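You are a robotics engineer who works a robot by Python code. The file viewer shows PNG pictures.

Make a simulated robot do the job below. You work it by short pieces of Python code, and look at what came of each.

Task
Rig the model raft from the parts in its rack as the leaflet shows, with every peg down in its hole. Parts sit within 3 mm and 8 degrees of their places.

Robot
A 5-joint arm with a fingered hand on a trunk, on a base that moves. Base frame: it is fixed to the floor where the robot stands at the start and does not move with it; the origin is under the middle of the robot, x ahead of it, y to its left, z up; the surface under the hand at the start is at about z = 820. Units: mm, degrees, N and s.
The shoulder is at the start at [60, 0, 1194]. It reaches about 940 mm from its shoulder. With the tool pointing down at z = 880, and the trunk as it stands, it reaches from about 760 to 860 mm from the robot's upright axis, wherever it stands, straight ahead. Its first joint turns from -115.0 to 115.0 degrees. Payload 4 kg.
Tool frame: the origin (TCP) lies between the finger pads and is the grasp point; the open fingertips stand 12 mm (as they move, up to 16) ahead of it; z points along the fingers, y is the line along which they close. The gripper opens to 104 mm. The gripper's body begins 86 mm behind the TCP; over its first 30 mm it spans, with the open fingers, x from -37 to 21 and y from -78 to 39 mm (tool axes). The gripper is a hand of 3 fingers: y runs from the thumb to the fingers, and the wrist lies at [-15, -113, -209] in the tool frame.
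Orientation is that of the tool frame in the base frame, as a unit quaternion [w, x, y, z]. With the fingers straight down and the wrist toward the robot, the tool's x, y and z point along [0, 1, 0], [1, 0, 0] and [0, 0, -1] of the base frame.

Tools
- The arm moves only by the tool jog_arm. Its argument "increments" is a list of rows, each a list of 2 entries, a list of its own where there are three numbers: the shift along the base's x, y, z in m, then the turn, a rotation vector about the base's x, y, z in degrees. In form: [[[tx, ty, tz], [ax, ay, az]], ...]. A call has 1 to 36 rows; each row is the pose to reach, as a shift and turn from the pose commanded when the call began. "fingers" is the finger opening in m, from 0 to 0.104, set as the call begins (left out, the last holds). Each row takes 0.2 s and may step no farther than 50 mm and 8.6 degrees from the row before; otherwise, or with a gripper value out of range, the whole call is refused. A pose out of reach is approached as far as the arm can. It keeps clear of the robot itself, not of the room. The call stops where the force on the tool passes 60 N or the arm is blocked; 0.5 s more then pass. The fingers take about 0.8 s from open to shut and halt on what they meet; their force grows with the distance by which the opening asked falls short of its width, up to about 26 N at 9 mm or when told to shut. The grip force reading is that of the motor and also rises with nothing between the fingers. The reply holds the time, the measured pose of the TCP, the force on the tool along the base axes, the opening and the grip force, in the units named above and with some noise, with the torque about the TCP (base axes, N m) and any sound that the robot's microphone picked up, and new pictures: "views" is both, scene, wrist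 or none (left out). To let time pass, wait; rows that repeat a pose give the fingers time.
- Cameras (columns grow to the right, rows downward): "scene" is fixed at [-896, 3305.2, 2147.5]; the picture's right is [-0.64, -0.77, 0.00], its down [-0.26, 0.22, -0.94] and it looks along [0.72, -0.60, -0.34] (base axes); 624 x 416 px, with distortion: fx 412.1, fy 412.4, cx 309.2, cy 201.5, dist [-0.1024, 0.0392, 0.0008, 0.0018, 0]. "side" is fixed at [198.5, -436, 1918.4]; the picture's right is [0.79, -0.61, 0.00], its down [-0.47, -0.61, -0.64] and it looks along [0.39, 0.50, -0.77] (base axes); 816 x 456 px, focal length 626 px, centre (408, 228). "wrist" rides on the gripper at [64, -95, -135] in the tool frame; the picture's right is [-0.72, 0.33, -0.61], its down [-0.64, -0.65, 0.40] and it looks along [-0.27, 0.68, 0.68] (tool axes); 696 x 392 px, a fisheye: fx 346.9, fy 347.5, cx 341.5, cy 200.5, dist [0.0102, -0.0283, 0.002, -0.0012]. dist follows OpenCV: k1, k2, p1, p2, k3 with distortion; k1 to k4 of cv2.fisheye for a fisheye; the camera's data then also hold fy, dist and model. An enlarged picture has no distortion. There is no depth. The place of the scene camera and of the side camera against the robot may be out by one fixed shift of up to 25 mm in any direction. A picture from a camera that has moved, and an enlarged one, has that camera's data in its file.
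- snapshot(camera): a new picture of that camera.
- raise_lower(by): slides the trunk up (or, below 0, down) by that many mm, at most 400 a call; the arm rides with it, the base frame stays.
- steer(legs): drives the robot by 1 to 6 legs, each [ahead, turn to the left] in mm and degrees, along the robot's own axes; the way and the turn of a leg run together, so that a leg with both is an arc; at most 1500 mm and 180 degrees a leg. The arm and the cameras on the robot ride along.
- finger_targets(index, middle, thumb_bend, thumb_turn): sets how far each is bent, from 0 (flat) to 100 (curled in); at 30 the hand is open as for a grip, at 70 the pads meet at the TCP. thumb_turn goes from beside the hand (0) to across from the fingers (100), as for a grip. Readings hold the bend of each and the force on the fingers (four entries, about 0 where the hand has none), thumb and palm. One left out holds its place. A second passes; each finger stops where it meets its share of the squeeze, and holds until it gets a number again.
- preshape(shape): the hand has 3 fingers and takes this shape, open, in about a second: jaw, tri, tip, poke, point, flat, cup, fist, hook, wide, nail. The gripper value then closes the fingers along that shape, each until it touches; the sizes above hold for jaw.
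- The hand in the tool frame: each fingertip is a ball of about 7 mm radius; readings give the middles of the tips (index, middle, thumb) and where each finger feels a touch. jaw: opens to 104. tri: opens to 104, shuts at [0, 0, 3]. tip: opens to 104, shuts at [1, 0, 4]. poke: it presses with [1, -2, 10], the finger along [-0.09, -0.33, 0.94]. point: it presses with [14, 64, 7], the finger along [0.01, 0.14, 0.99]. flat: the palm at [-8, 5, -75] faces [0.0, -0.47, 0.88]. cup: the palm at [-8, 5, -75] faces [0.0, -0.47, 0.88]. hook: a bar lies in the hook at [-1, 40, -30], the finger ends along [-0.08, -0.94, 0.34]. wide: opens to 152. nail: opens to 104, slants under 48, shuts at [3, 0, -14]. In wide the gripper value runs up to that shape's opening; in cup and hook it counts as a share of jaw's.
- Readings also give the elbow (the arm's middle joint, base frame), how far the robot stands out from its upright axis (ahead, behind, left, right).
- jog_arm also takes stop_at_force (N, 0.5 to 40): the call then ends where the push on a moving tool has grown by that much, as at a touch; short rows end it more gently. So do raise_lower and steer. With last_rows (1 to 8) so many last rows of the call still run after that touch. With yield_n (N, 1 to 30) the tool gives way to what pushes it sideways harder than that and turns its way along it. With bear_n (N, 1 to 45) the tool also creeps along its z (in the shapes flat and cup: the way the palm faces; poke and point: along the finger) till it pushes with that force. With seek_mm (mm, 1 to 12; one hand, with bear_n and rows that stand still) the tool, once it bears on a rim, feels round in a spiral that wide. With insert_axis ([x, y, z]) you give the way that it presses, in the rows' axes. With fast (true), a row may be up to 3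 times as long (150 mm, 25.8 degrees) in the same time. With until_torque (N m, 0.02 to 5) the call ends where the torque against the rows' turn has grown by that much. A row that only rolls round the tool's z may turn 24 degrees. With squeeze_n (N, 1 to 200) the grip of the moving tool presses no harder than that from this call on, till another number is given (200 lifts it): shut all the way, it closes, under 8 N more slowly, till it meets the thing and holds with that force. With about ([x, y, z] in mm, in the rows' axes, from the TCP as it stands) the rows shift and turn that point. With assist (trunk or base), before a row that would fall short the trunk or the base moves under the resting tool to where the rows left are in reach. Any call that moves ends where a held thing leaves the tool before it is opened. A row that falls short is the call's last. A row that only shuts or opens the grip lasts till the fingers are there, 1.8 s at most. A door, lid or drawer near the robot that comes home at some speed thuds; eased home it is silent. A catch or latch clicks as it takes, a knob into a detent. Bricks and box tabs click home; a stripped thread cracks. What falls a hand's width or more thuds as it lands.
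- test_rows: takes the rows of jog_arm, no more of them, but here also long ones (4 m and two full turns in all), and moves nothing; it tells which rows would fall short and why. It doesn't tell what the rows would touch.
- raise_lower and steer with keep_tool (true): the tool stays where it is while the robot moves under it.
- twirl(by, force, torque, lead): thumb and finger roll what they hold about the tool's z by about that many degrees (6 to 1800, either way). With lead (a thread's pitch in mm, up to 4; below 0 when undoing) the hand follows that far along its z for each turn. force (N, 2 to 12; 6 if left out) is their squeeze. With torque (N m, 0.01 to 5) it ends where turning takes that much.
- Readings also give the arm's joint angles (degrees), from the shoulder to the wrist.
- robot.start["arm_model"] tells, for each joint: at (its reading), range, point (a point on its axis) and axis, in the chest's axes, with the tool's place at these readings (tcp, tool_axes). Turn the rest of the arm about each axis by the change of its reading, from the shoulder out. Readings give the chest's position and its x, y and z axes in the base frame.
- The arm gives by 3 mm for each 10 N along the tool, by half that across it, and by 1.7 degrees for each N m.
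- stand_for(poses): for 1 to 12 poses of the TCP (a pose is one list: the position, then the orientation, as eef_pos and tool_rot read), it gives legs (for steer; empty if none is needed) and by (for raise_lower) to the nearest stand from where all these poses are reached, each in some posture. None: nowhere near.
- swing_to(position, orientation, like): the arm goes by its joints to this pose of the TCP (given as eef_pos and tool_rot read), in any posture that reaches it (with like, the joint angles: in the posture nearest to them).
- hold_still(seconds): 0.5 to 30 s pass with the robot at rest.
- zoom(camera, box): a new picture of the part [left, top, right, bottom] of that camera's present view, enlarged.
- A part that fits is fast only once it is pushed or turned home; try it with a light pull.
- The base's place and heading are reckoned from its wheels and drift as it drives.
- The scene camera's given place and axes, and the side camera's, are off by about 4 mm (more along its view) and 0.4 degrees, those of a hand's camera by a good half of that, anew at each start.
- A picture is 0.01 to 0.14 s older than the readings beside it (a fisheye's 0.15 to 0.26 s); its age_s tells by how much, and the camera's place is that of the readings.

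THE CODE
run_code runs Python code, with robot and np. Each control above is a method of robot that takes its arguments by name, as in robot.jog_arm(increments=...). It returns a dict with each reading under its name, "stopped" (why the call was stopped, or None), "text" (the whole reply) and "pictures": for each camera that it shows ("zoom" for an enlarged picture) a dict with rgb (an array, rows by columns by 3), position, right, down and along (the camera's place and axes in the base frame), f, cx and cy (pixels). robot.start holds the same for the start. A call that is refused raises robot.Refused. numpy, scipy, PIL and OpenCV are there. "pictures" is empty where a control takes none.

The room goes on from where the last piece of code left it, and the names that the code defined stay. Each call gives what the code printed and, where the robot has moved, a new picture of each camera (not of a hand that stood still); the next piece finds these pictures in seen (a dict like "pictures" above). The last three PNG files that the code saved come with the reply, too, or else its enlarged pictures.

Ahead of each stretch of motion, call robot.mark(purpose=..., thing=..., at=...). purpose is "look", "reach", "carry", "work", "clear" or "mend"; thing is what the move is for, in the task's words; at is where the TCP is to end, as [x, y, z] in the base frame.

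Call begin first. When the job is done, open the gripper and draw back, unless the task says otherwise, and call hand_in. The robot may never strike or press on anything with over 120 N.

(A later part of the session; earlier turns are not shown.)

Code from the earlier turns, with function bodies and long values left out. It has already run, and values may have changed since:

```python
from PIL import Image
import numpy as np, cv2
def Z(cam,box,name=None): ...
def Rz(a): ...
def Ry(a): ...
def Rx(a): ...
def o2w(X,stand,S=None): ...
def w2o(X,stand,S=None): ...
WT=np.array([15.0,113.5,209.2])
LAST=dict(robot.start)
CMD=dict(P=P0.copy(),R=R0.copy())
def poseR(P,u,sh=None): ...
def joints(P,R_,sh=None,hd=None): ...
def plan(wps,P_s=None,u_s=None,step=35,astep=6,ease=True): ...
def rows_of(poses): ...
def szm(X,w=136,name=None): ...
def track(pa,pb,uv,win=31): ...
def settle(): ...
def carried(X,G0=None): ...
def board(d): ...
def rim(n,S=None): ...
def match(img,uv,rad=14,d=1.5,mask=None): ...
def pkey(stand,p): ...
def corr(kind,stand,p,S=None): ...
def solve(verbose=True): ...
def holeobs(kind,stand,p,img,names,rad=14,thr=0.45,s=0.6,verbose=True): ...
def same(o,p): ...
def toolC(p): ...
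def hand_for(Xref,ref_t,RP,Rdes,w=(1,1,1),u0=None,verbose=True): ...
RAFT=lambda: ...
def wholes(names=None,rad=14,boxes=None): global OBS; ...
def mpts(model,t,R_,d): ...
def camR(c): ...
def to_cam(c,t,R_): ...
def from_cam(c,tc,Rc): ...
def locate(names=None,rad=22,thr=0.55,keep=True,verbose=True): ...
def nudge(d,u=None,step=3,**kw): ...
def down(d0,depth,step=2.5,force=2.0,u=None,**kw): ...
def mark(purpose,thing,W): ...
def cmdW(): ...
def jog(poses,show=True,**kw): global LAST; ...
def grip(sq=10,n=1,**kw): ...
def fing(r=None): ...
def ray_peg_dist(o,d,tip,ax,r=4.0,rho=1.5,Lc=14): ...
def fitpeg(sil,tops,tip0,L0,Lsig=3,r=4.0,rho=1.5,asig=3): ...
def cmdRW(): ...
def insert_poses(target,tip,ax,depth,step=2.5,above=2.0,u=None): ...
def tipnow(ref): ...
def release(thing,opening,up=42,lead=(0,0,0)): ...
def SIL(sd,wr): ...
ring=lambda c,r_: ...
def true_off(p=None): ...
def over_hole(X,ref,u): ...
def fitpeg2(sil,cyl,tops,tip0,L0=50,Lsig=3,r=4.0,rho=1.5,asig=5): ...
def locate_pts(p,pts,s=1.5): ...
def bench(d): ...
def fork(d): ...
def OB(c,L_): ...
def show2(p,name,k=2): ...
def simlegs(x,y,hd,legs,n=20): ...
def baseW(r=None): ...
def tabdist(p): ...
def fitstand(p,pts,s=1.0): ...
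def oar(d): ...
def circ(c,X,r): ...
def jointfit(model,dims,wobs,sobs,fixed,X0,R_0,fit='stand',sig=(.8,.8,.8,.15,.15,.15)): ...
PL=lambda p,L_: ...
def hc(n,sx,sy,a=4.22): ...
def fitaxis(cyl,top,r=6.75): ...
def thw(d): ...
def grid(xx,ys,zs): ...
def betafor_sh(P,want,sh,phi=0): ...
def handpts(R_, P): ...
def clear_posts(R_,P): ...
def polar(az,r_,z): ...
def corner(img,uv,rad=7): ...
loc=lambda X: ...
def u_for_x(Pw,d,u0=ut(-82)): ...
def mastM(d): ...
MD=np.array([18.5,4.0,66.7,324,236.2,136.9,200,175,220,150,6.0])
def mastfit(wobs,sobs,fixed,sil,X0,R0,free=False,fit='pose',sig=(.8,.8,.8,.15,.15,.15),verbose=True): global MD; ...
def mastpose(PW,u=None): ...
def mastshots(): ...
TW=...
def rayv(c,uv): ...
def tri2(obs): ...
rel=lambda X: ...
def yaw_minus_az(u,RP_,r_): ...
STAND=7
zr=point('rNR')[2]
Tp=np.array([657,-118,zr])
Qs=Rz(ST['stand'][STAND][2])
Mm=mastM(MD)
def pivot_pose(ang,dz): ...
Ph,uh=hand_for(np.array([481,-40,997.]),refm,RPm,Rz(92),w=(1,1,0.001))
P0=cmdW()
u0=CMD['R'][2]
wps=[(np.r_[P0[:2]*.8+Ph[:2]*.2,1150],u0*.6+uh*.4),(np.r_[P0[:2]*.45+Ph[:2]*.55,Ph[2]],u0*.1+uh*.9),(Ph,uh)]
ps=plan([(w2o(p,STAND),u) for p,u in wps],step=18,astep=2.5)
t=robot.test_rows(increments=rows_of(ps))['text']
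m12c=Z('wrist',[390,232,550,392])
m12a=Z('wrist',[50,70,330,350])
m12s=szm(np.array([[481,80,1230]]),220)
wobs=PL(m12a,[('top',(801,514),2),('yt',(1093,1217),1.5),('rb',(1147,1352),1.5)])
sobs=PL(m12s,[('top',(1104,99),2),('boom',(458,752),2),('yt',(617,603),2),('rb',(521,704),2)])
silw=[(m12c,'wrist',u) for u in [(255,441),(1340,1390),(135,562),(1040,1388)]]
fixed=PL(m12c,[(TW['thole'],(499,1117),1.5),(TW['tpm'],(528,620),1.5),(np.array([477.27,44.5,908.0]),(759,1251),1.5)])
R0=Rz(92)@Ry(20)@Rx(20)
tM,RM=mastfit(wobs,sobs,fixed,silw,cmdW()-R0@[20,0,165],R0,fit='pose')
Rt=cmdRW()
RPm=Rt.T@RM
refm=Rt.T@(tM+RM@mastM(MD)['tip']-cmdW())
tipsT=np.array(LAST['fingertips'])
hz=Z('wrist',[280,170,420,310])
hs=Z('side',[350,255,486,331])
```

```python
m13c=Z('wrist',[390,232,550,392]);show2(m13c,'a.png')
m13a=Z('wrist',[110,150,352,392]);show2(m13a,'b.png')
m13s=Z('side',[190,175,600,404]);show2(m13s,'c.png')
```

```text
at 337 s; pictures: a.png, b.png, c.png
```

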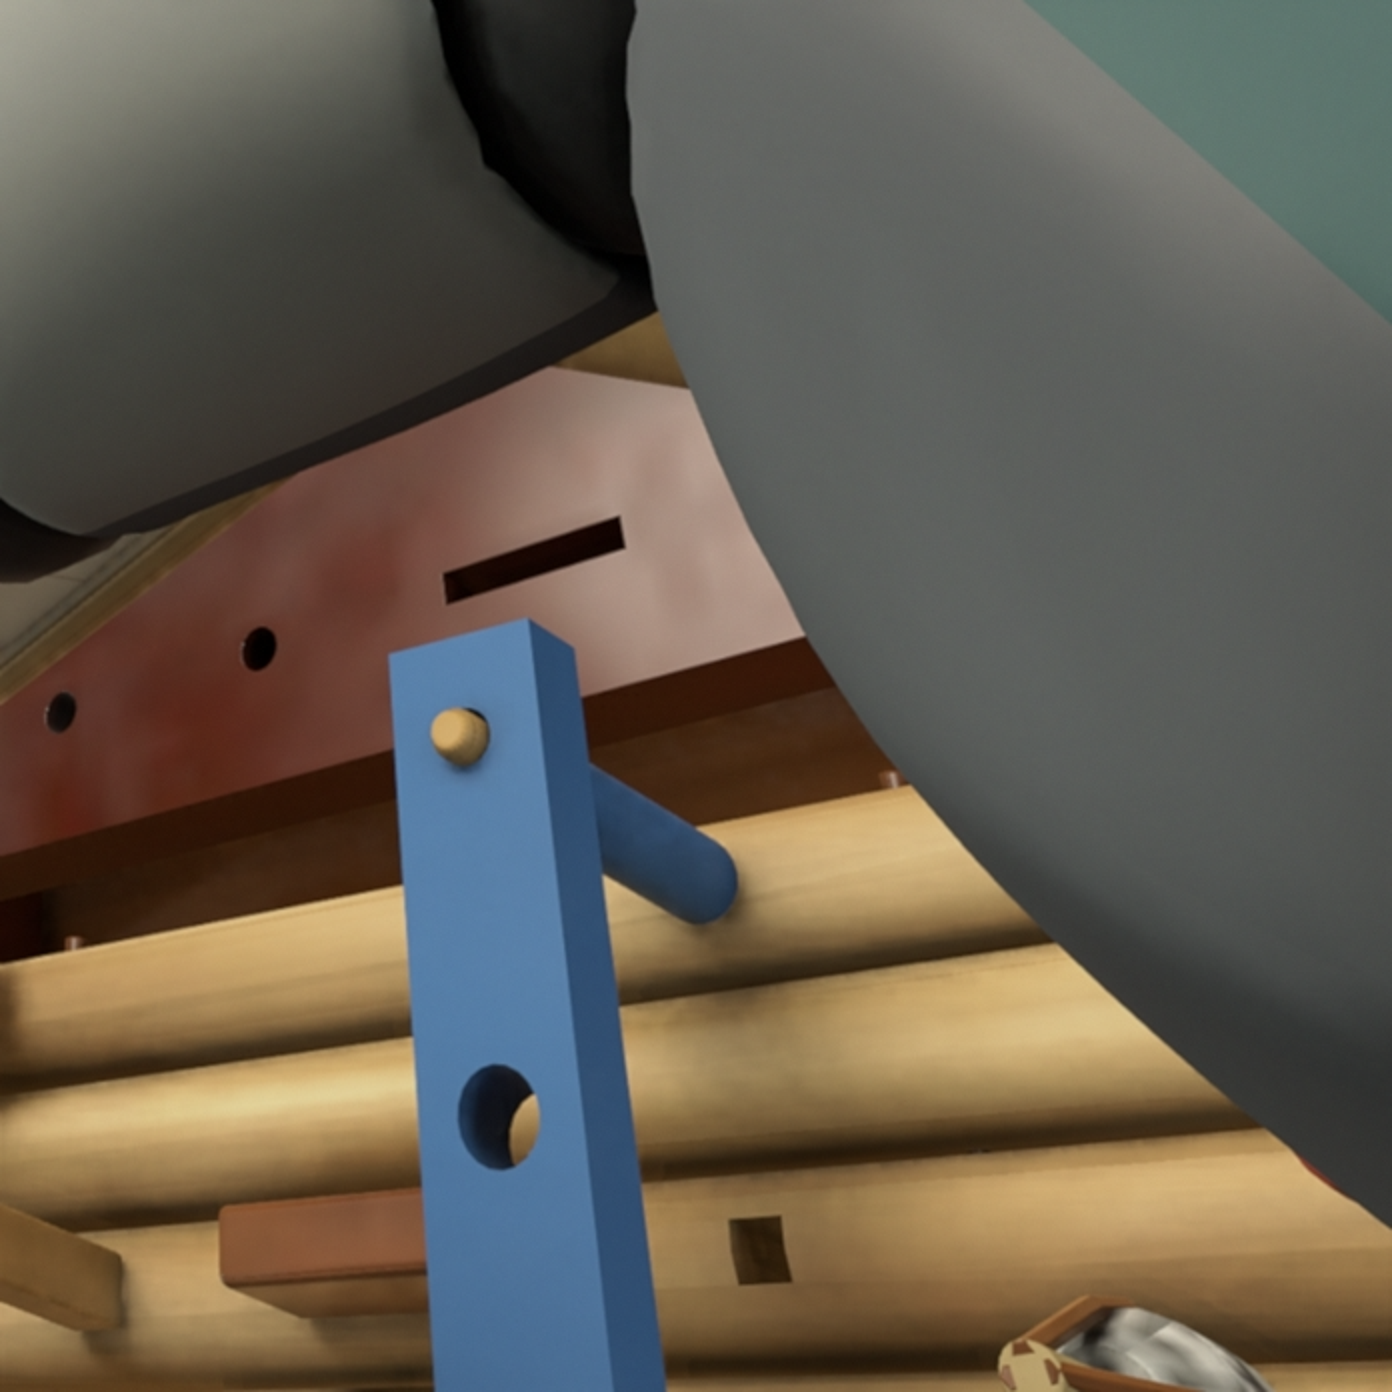

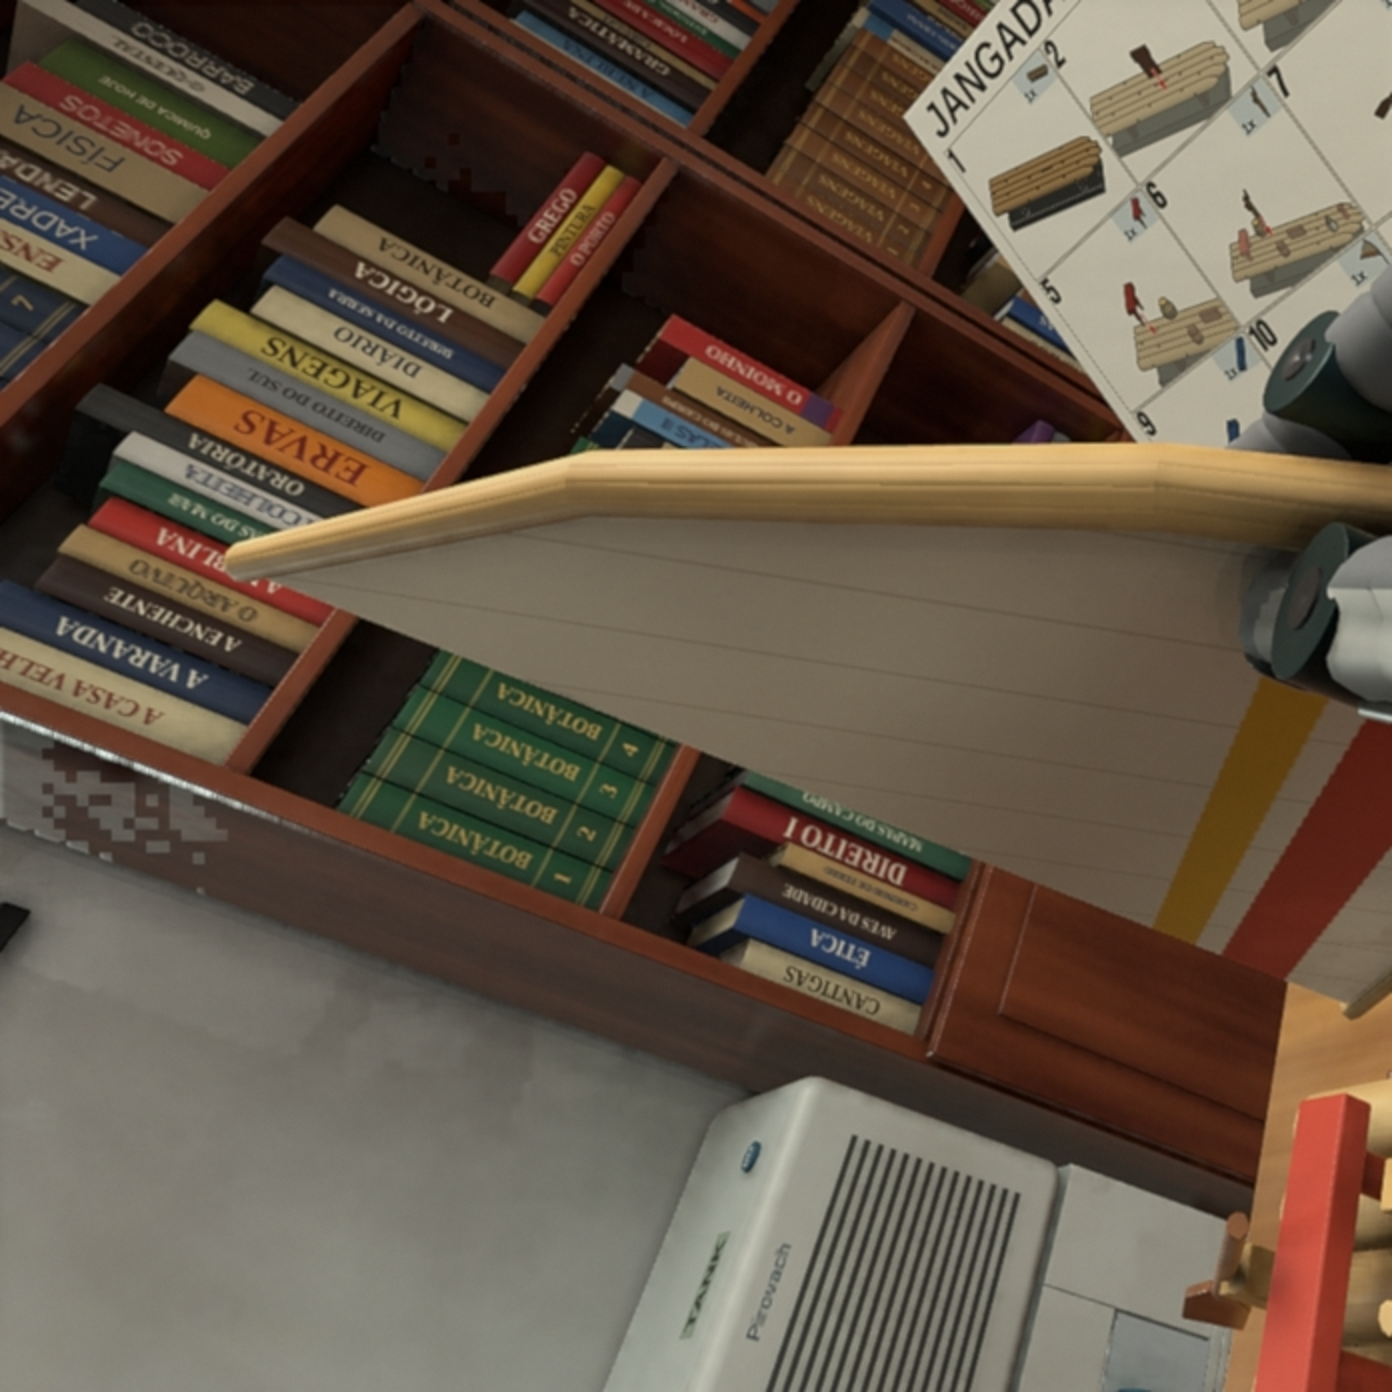

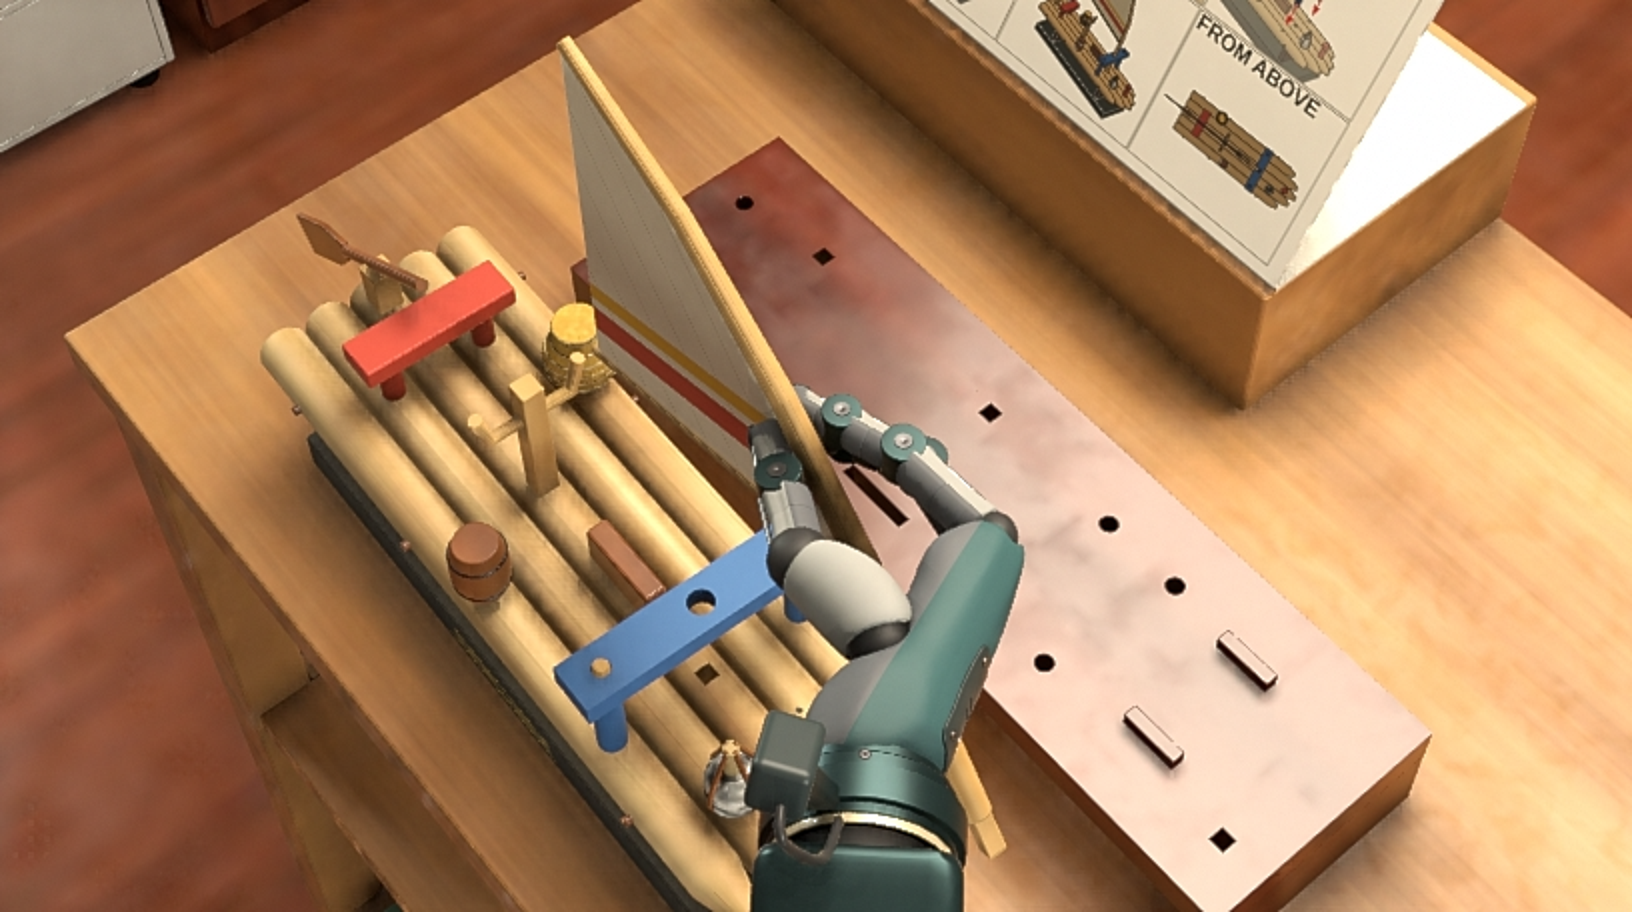

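```python
wobs=PL(m13a,[('top',(237,563),2),('boom',(1350,1012),3),('yt',(1154,928),1.5),('rb',(1283,981),2)])
sobs=PL(m13s,[('top',(565,41),1.5),('tip',(995,851),1.5),('yt',(591,285),2)])
silw=[(m13c,'wrist',u) for u in [(557,367),(688,389)]]
fixed=PL(m13c,[(TW['thole'],(499,1117),1.5),(TW['tpm'],(528,620),1.5),(TW['tpp'],(389,656),1.5),(np.array([477.27,44.5,908.0]),(759,1251),1.5)])
R0=Rz(90)@Ry(35)
tM,RM=mastfit(wobs,sobs,fixed,silw,cmdW()-R0@[20,0,170],R0,fit='pose')
Rt=cmdRW();RPm=Rt.T@RM;refm=Rt.T@(tM+RM@mastM(MD)['tip']-cmdW());print(RPm,refm,true_off(m13a))
tipsT=np.array(LAST['fingertips'])
print('tips in mast frame',(cmdW()+tipsT@Rt.T-tM)@RM)
print('tip',tM+RM@Mm['tip'],'boom',tM+RM@Mm['boom'])
```

```text
t [ 488.44 -130.67 1043.39] rot [-5.68 31.49 85.78] sd [0.94 0.87 1.58 0.35 0.22 0.19] cam [-0.25 -0.45 -0.21 -0.01  0.15 -0.16] stand [12.48 40.2   3.1 ] rms 0.76 max 1.9
[-0.3 -0.6 -0.3 -0.1  1.  -1.  -0.3 -1.9  0.7  0.2  0.   0.3  1.   0.3 -1.5  0.7  1.7 -1.5  0.3 -0.7 -0.2  0.5  0.  -0.  -0.1 -0.3  0.2 -0.4 -0.3 -0.3]
[[-0.51 -0.24  0.83]
 [ 0.09 -0.97 -0.23]
 [ 0.86 -0.04  0.52]] [-149.67   39.76 -115.6 ] (array([ 0.58, -2.42, -1.  ]), array([-0.04, -0.86, -0.66]))
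tips in mast frame [[ 18.4   -6.51 180.46]
 [ 27.84  -5.19 165.73]
 [ 22.97   6.1  172.41]]
tip [ 489.51 -139.98 1028.36] boom [ 495.    141.14 1035.64]
at 337 s; pictures: none, as the robot has not moved
```

```python
uM=RPm[:,2].copy()
Ph,uh=hand_for(Tp+[0,0,14],refm,RPm,Rz(80),w=(1,1,0.001))
P0=cmdW();u0=CMD['R'][2]
wps=[(np.r_[P0[:2]*.5+Ph[:2]*.5,1182],u0*.7+uh*.3),(np.r_[P0[:2]*.1+Ph[:2]*.9,1145],u0*.15+uh*.85),(Ph,uh)]
ps=plan([(w2o(p,STAND),u) for p,u in wps],step=18,astep=3)
for P_,R_ in ps[::2]+ps[-1:]:
    Rw=Qs@R_;W=o2w(P_,STAND);tip=W+Rw@refm;print(np.round(W),'tip',np.round(tip),'boom',np.round(tip+Rw@RPm@(Mm['boom']-Mm['tip'])),'wrist',np.round(W-Rw@WT),joints(P_,R_))
t=robot.test_rows(increments=rows_of(ps))['text'];print(t)
assert t.startswith('every row')
mark('mend','mast',Ph-[0,0,14])
r=jog(ps)
print(LAST['fingertips'],LAST['finger forces'])
sc14=Z('scene',[450,165,554,234]);show2(sc14,'b.png')
```

```text
hand [ 663.52 -100.12 1090.62] u [ 0.83 -0.23  0.52] left [ 0.    0.   -3.08]
[ 488.  -26. 1182.] tip [ 495. -142. 1028.] boom [ 503.  139. 1037.] wrist [ 358. -226. 1185.] [ 43.8  39.4 100.6 -44.7 500.7]
[ 516.  -38. 1182.] tip [ 518. -148. 1023.] boom [ 538.  132. 1043.] wrist [ 378. -232. 1178.] [ 46.1  41.3  98.5 -45.9 509.8]
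[ 548.  -51. 1182.] tip [ 545. -152. 1017.] boom [ 577.  125. 1054.] wrist [ 402. -239. 1166.] [ 48.5  44.1  95.5 -48.1 521.9]
[ 580.  -65. 1182.] tip [ 573. -151. 1009.] boom [ 616.  120. 1068.] wrist [ 426. -245. 1151.] [ 50.7  47.6  91.8 -51.1 536.9]
[ 605.  -75. 1174.] tip [ 597. -144.  994.] boom [ 646.  119. 1080.] wrist [ 447. -247. 1126.] [ 52.4  52.2  87.5 -55.3 553. ]
[ 626.  -84. 1163.] tip [ 618. -135.  976.] boom [ 670.  118. 1088.] wrist [ 466. -248. 1097.] [ 53.7  57.6  82.5 -59.5 571.2]
[ 647.  -93. 1143.] tip [ 640. -125.  952.] boom [ 693.  115. 1088.] wrist [ 486. -249. 1060.] [ 55.   64.3  75.8 -63.3 593.8]
[ 660.  -98. 1111.] tip [ 653. -120.  919.] boom [ 706.  112. 1068.] wrist [ 499. -249. 1019.] [ 55.8  71.2  69.2 -65.7 613.8]
[ 664. -100. 1091.] tip [ 657. -118.  898.] boom [ 710.  111. 1052.] wrist [ 503. -249.  996.] [ 56.   75.   65.6 -66.6 623.9]
[ 664. -100. 1091.] tip [ 657. -118.  898.] boom [ 710.  111. 1052.] wrist [ 503. -249.  996.] [ 56.   75.   65.6 -66.6 623.9]
every row is in reach
fingertips at the last pose, as now bent (base frame): [[642.0, -147.0, 1096.0], [643.0, -138.0, 1081.0], [631.0, -140.0, 1087.0]]
t 340.4 stop None P [ 638.2 -146.5 1090.7] dP [ 0.3  -1.07  0.08] dR [0.02 0.04 0.07] yaw -10.9 F [0.2, -0.4, -0.6] open 0.5 grip 12.2 ff [6.1, 4.3, 0.1, 0.0, 10.2, 0.1]
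[[5.8, 4.6, 3.5], [-11.8, 2.8, 1.8], [0.6, -6.5, 2.8]] [6.1, 4.3, 0.1, 0.0, 10.2, 0.1]
at 340 s; pictures: scene, wrist, side, b.png
```

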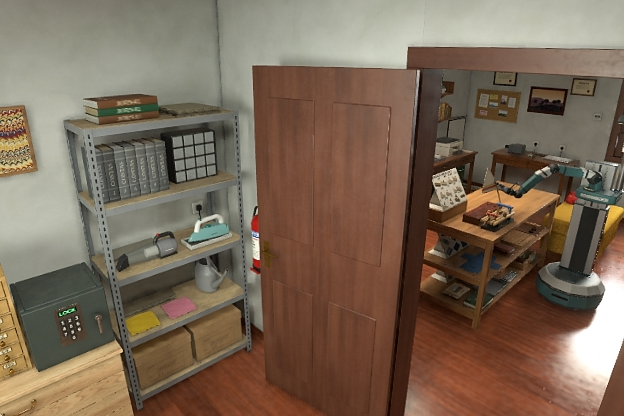

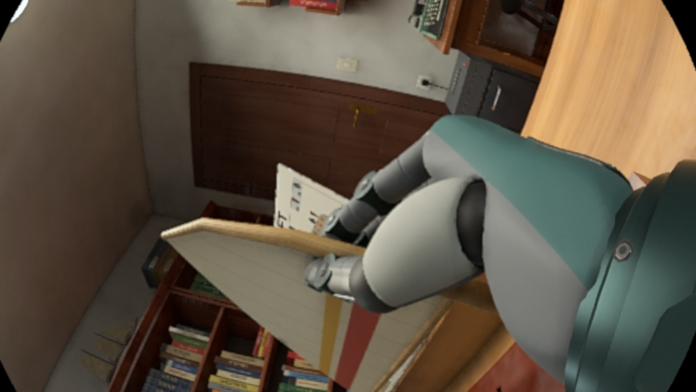

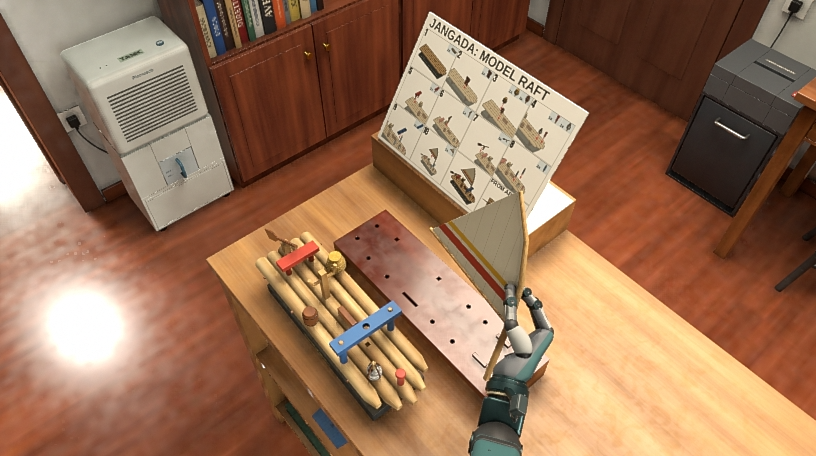

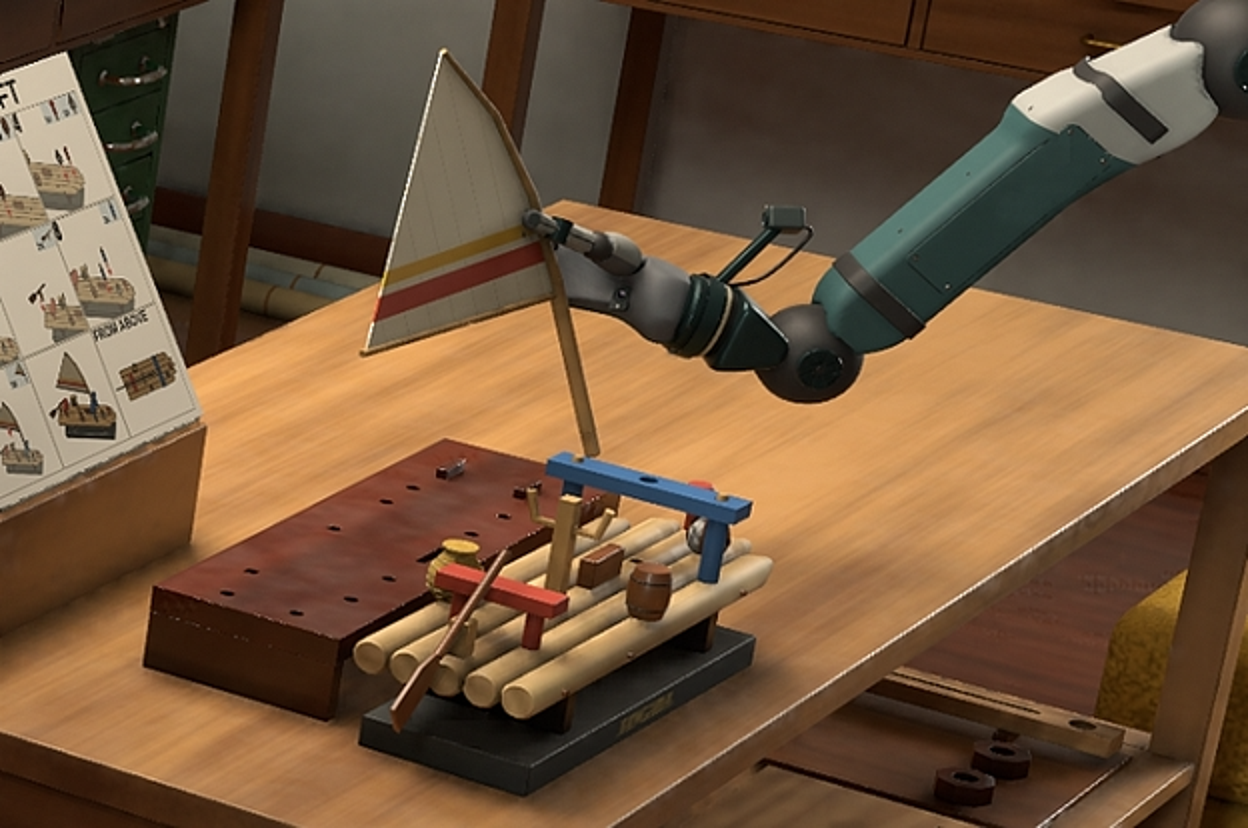

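```python
ims=[]
for i in range(3):
    settle();print(LAST['time'],LAST['fingertips'],LAST['finger forces'],LAST['bend'],LAST['opening'])
    ims.append(Z('wrist',[140,160,372,392])['rgb'])
Image.fromarray(np.hstack(ims)).resize((1566,522)).save('a.png')
m14a=Z('wrist',[140,160,372,392]);show2(m14a,'b.png')
m14s=Z('side',[300,180,670,387]);show2(m14s,'c.png')
m14c=Z('wrist',[390,232,550,392])
```

```text
340.9 [[5.8, 4.6, 3.5], [-11.8, 2.8, 1.8], [0.6, -6.5, 2.8]] [6.1, 4.4, 0.0, 0.0, 10.1, 0.0] [71.0, 72.0, 70.0, 100.0] 0.6
341.4 [[5.8, 4.6, 3.5], [-11.1, 3.6, 0.7], [1.3, -6.7, 1.8]] [5.8, 4.4, 0.0, 0.1, 10.1, 0.0] [71.0, 72.0, 69.0, 100.0] 1.5
341.9 [[5.8, 4.6, 3.5], [-11.1, 3.6, 0.7], [0.1, -7.7, 2.4]] [5.6, 4.5, 0.1, 0.0, 9.9, 0.1] [71.0, 72.0, 69.0, 100.0] 1.4
at 342 s; pictures: scene, wrist, side, a.png, b.png, c.png
```

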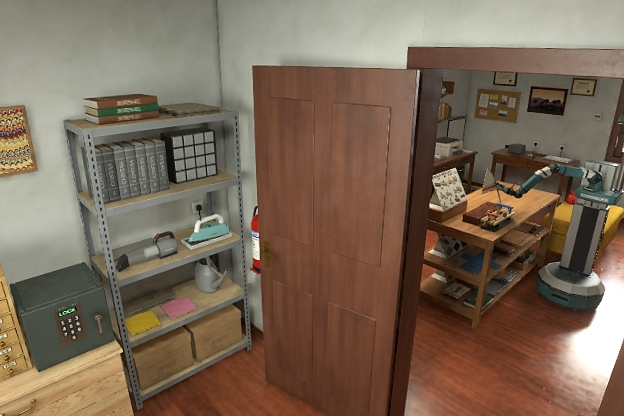

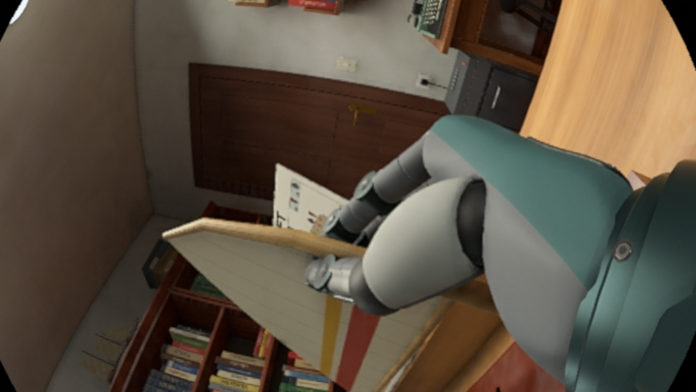

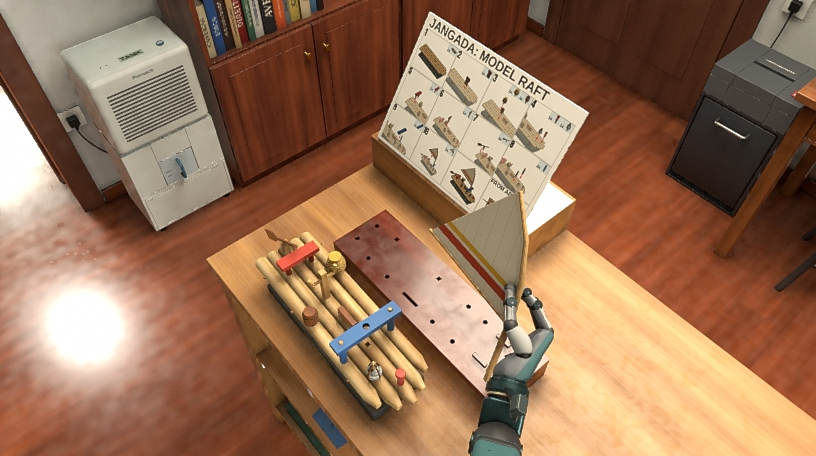

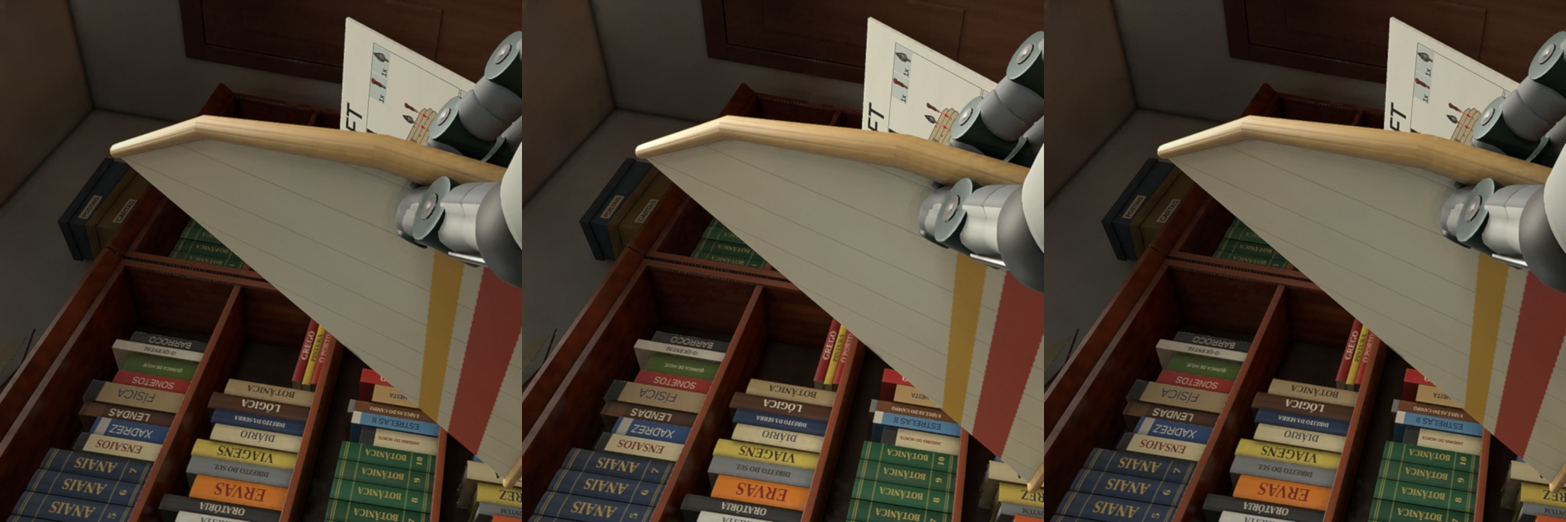

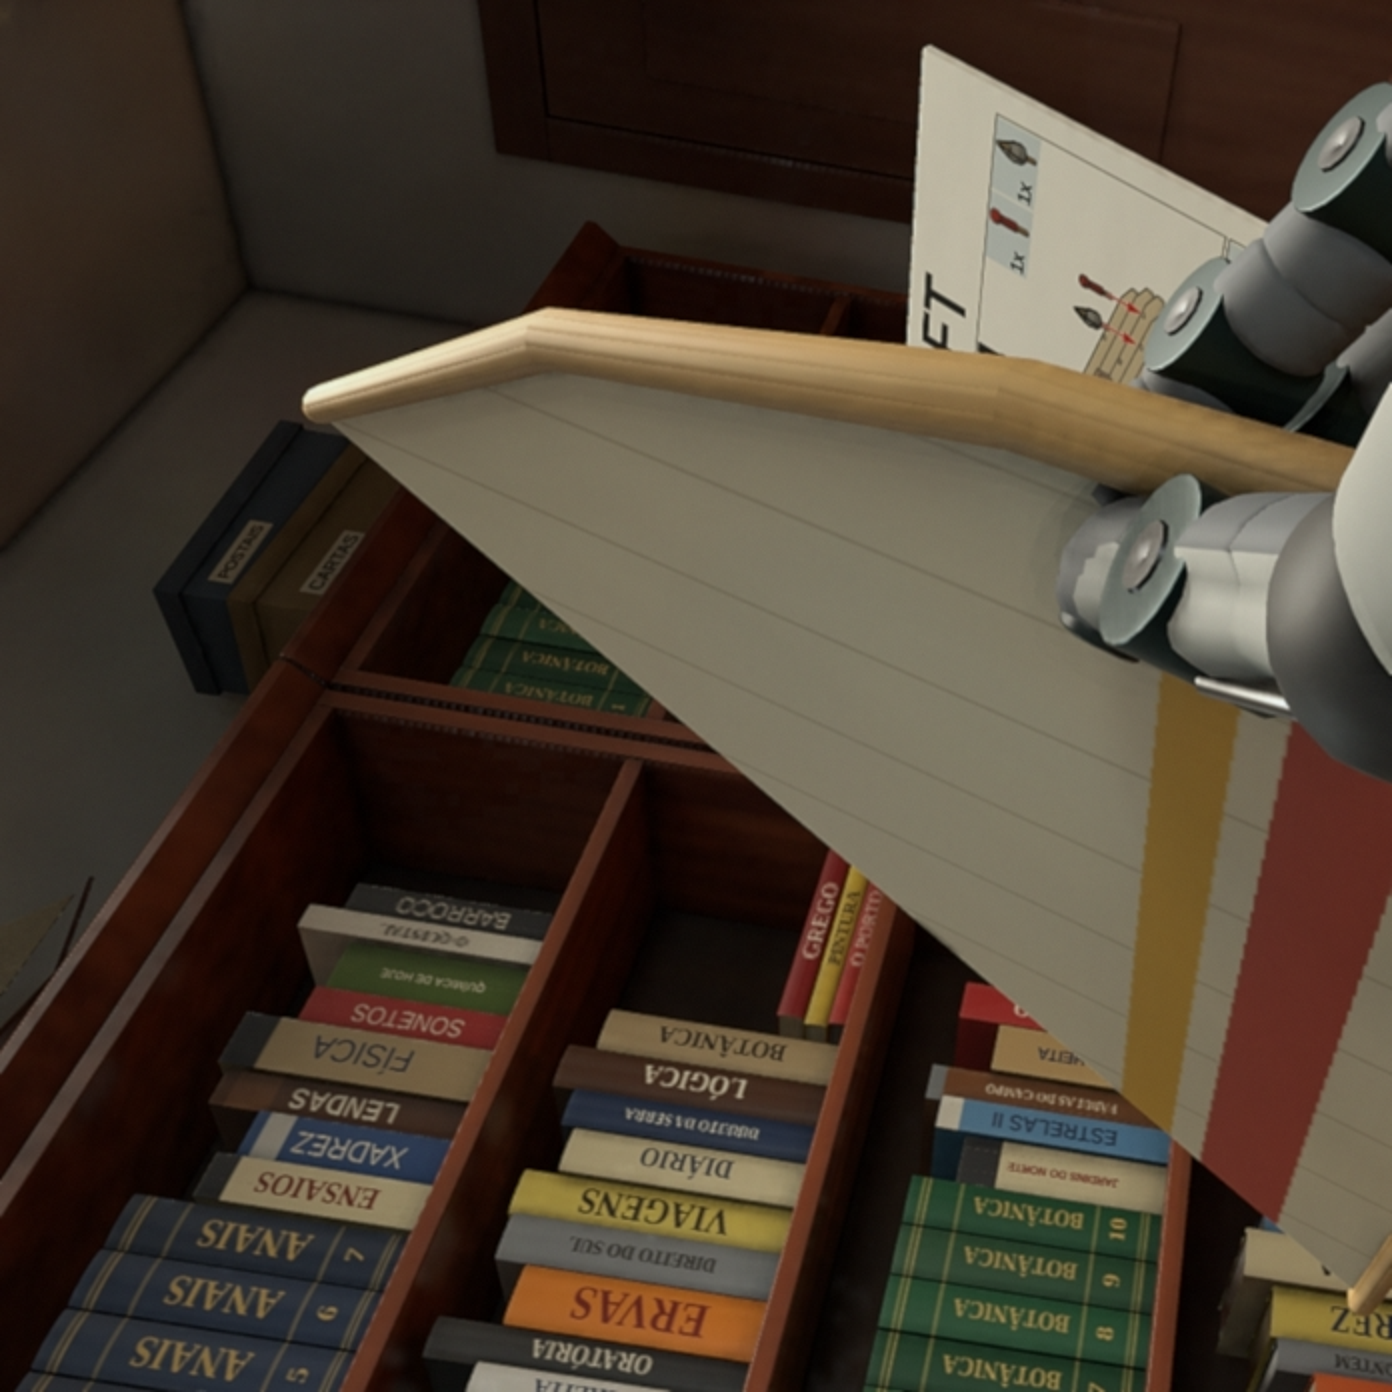

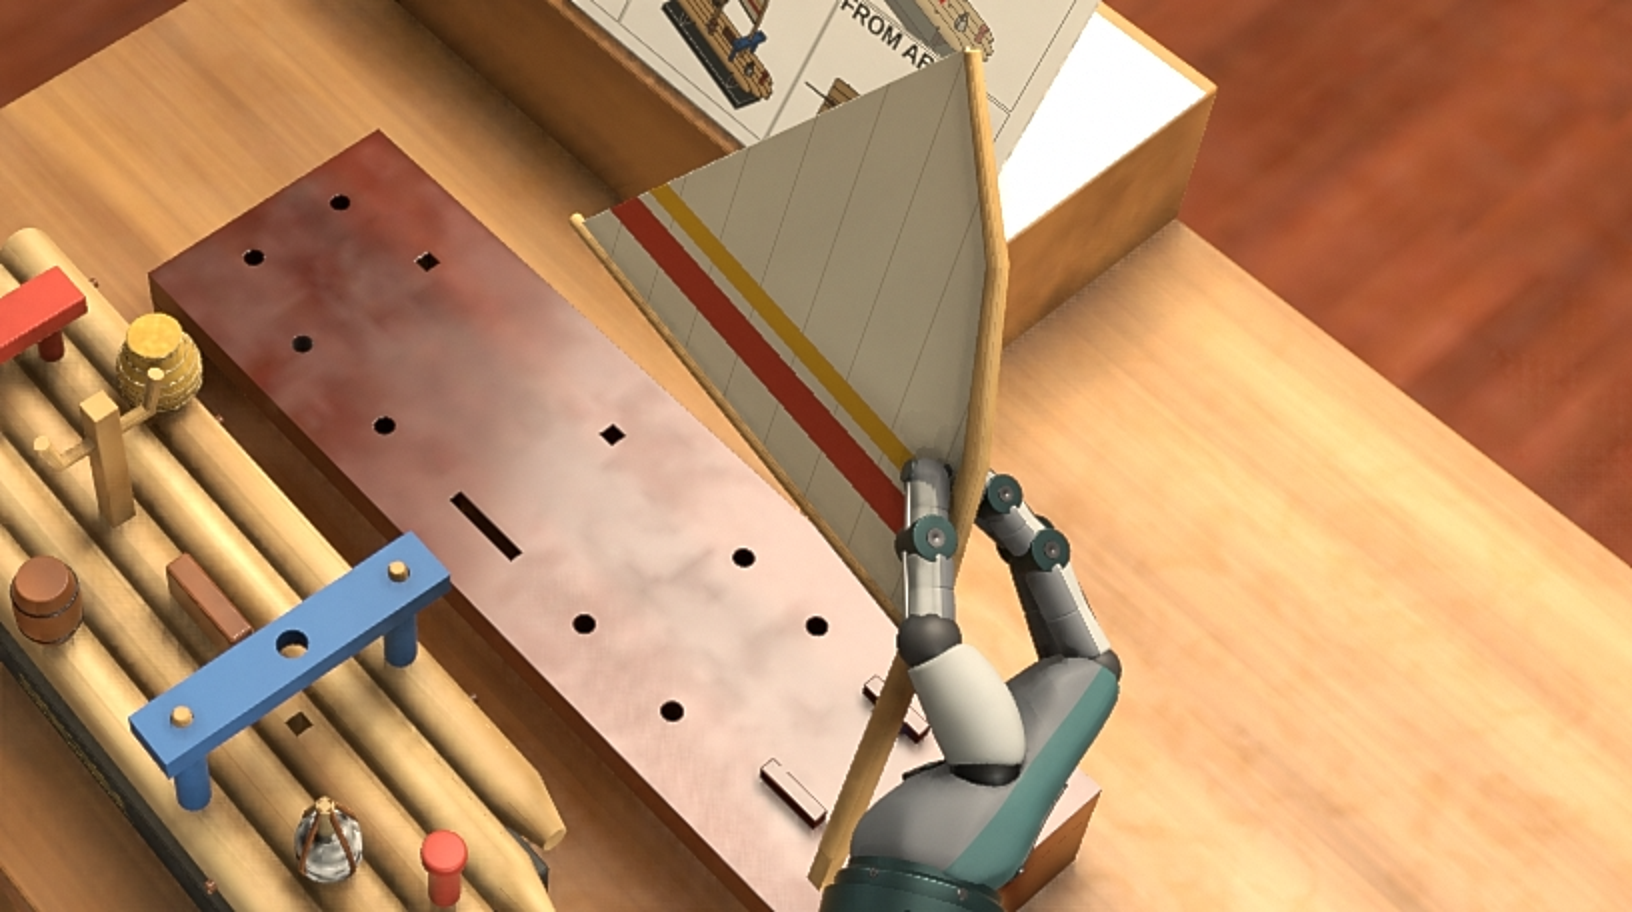

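```python
wobs=PL(m14a,[('top',(316,405),2),('boom',(1356,1303),3),('yt',(1123,1090),1.5),('rb',(1279,1221),2)])
sobs=PL(m14s,[('top',(972,52),1.5),('boom',(576,218),1.5),('yt',(668,184),2),('rb',(610,208),2),('tip',(820,882),4)])
R0=Rz(85)@Ry(10)@Rx(15)
tM,RM=mastfit(wobs,sobs,[],[(m14s,'side',u) for u in [(877,705),(818,855),(896,745)]][:2],cmdW()-R0@[23,0,172],R0,fit='pose')
Rt=cmdRW();RPm=Rt.T@RM;refm=Rt.T@(tM+RM@mastM(MD)['tip']-cmdW());print(RPm,refm,true_off(m14a))
tipsT=np.array(LAST['fingertips'])
print('tips in mast frame',(cmdW()+tipsT@Rt.T-tM)@RM)
print('tip',tM+RM@Mm['tip'],'boom',tM+RM@Mm['boom'])
Ph,uh=hand_for(Tp+[-4,-4,16],refm,RPm,Rz(80)@Ry(2),w=(1,1,0.001))
Rw=Qs@poseR(w2o(Ph,STAND),uh);print('wrist',Ph-Rw@WT,joints(w2o(Ph,STAND),poseR(w2o(Ph,STAND),uh)),joints(w2o(Ph-[0,0,20],STAND),poseR(w2o(Ph,STAND),uh)))
```

```text
t [ 603.21 -136.88  932.71] rot [18.86  7.7  85.35] sd [1.59 1.   1.71 0.3  0.34 0.27] cam [-0.1   0.13 -0.13 -0.07 -0.06 -0.01] stand [12.48 40.2   3.1 ] rms 0.48 max 1.1
[-0.1  0.2 -0.2 -0.5 -0.4 -0.1 -0.3  0.4  0.7 -1.1  0.3  0.5 -0.4 -0.2  0.2 -0.6 -0.7  0.3 -0.3 -0.2 -0.   0.3  0.4 -0.1  0.9 -0.8]
[[-0.65  0.09  0.76]
 [-0.02 -1.    0.09]
 [ 0.76  0.04  0.65]] [-130.6   -19.07 -137.49] (array([ 0.01, -3.2 ,  0.68]), array([ 0.46, -1.14, -0.02]))
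tips in mast frame [[ 18.8   -5.61 178.9 ]
 [ 27.61  -6.21 164.19]
 [ 21.94   6.09 172.71]]
tip [ 597.32 -138.65  916.1 ] boom [ 667.32  109.45 1028.62]
hand [ 659.49  -96.16 1089.03] u [0.78 0.1  0.62] left [ 0.    0.   -0.46]
wrist [ 530.73 -227.43  937.17] [ 56.   91.7  40.3 -75.5 677.2] [ 56.   96.3  34.4 -74.1 685.1]
at 342 s; pictures: none, as the robot has not moved
```

```python
Tp=np.array([651,-128,zr])
Ph,uh=hand_for(Tp+[0,0,14],refm,RPm,Rz(80)@Ry(1),w=(1,1,0.001))
ps=plan([(w2o(Ph,STAND),uh)],step=10,astep=2.5)
t=robot.test_rows(increments=rows_of(ps+[(w2o(Ph-[0,0,20],STAND),ps[-1][1])]))['text'];print(t,len(ps))
assert t.startswith('every row')
mark('mend','mast',Ph-[0,0,14])
r=jog(ps,squeeze_n=15)
print(LAST['fingertips'],LAST['finger forces'])
sc15=Z('scene',[450,165,554,234]);show2(sc15,'b.png')
m15a=Z('wrist',[140,160,372,392])
Image.fromarray(np.hstack([m14a['rgb'],m15a['rgb']])).save('a.png')
```

```text
hand [ 656.86 -105.39 1087.47] u [0.77 0.09 0.63] left [ 0.   0.  -0.4]
every row is in reach
fingertips at the last pose, as now bent (base frame): [[635.0, -153.0, 1073.0], [637.0, -144.0, 1059.0], [624.0, -147.0, 1067.0]] 11
t 344.4 stop None P [ 630.8 -150.1 1086.2] dP [-0.17  0.23 -1.27] dR [0.1  0.01 0.17] yaw -14.6 F [-0.4, -0.4, -1.3] open 1.3 grip 15.1 ff [7.1, 5.3, 0.1, 0.0, 12.5, 0.1]
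[[6.1, 4.4, 3.0], [-10.6, 3.4, 1.1], [-0.5, -6.7, 1.4]] [7.1, 5.3, 0.1, 0.0, 12.5, 0.1]
at 344 s; pictures: scene, wrist, side, b.png, a.png
```

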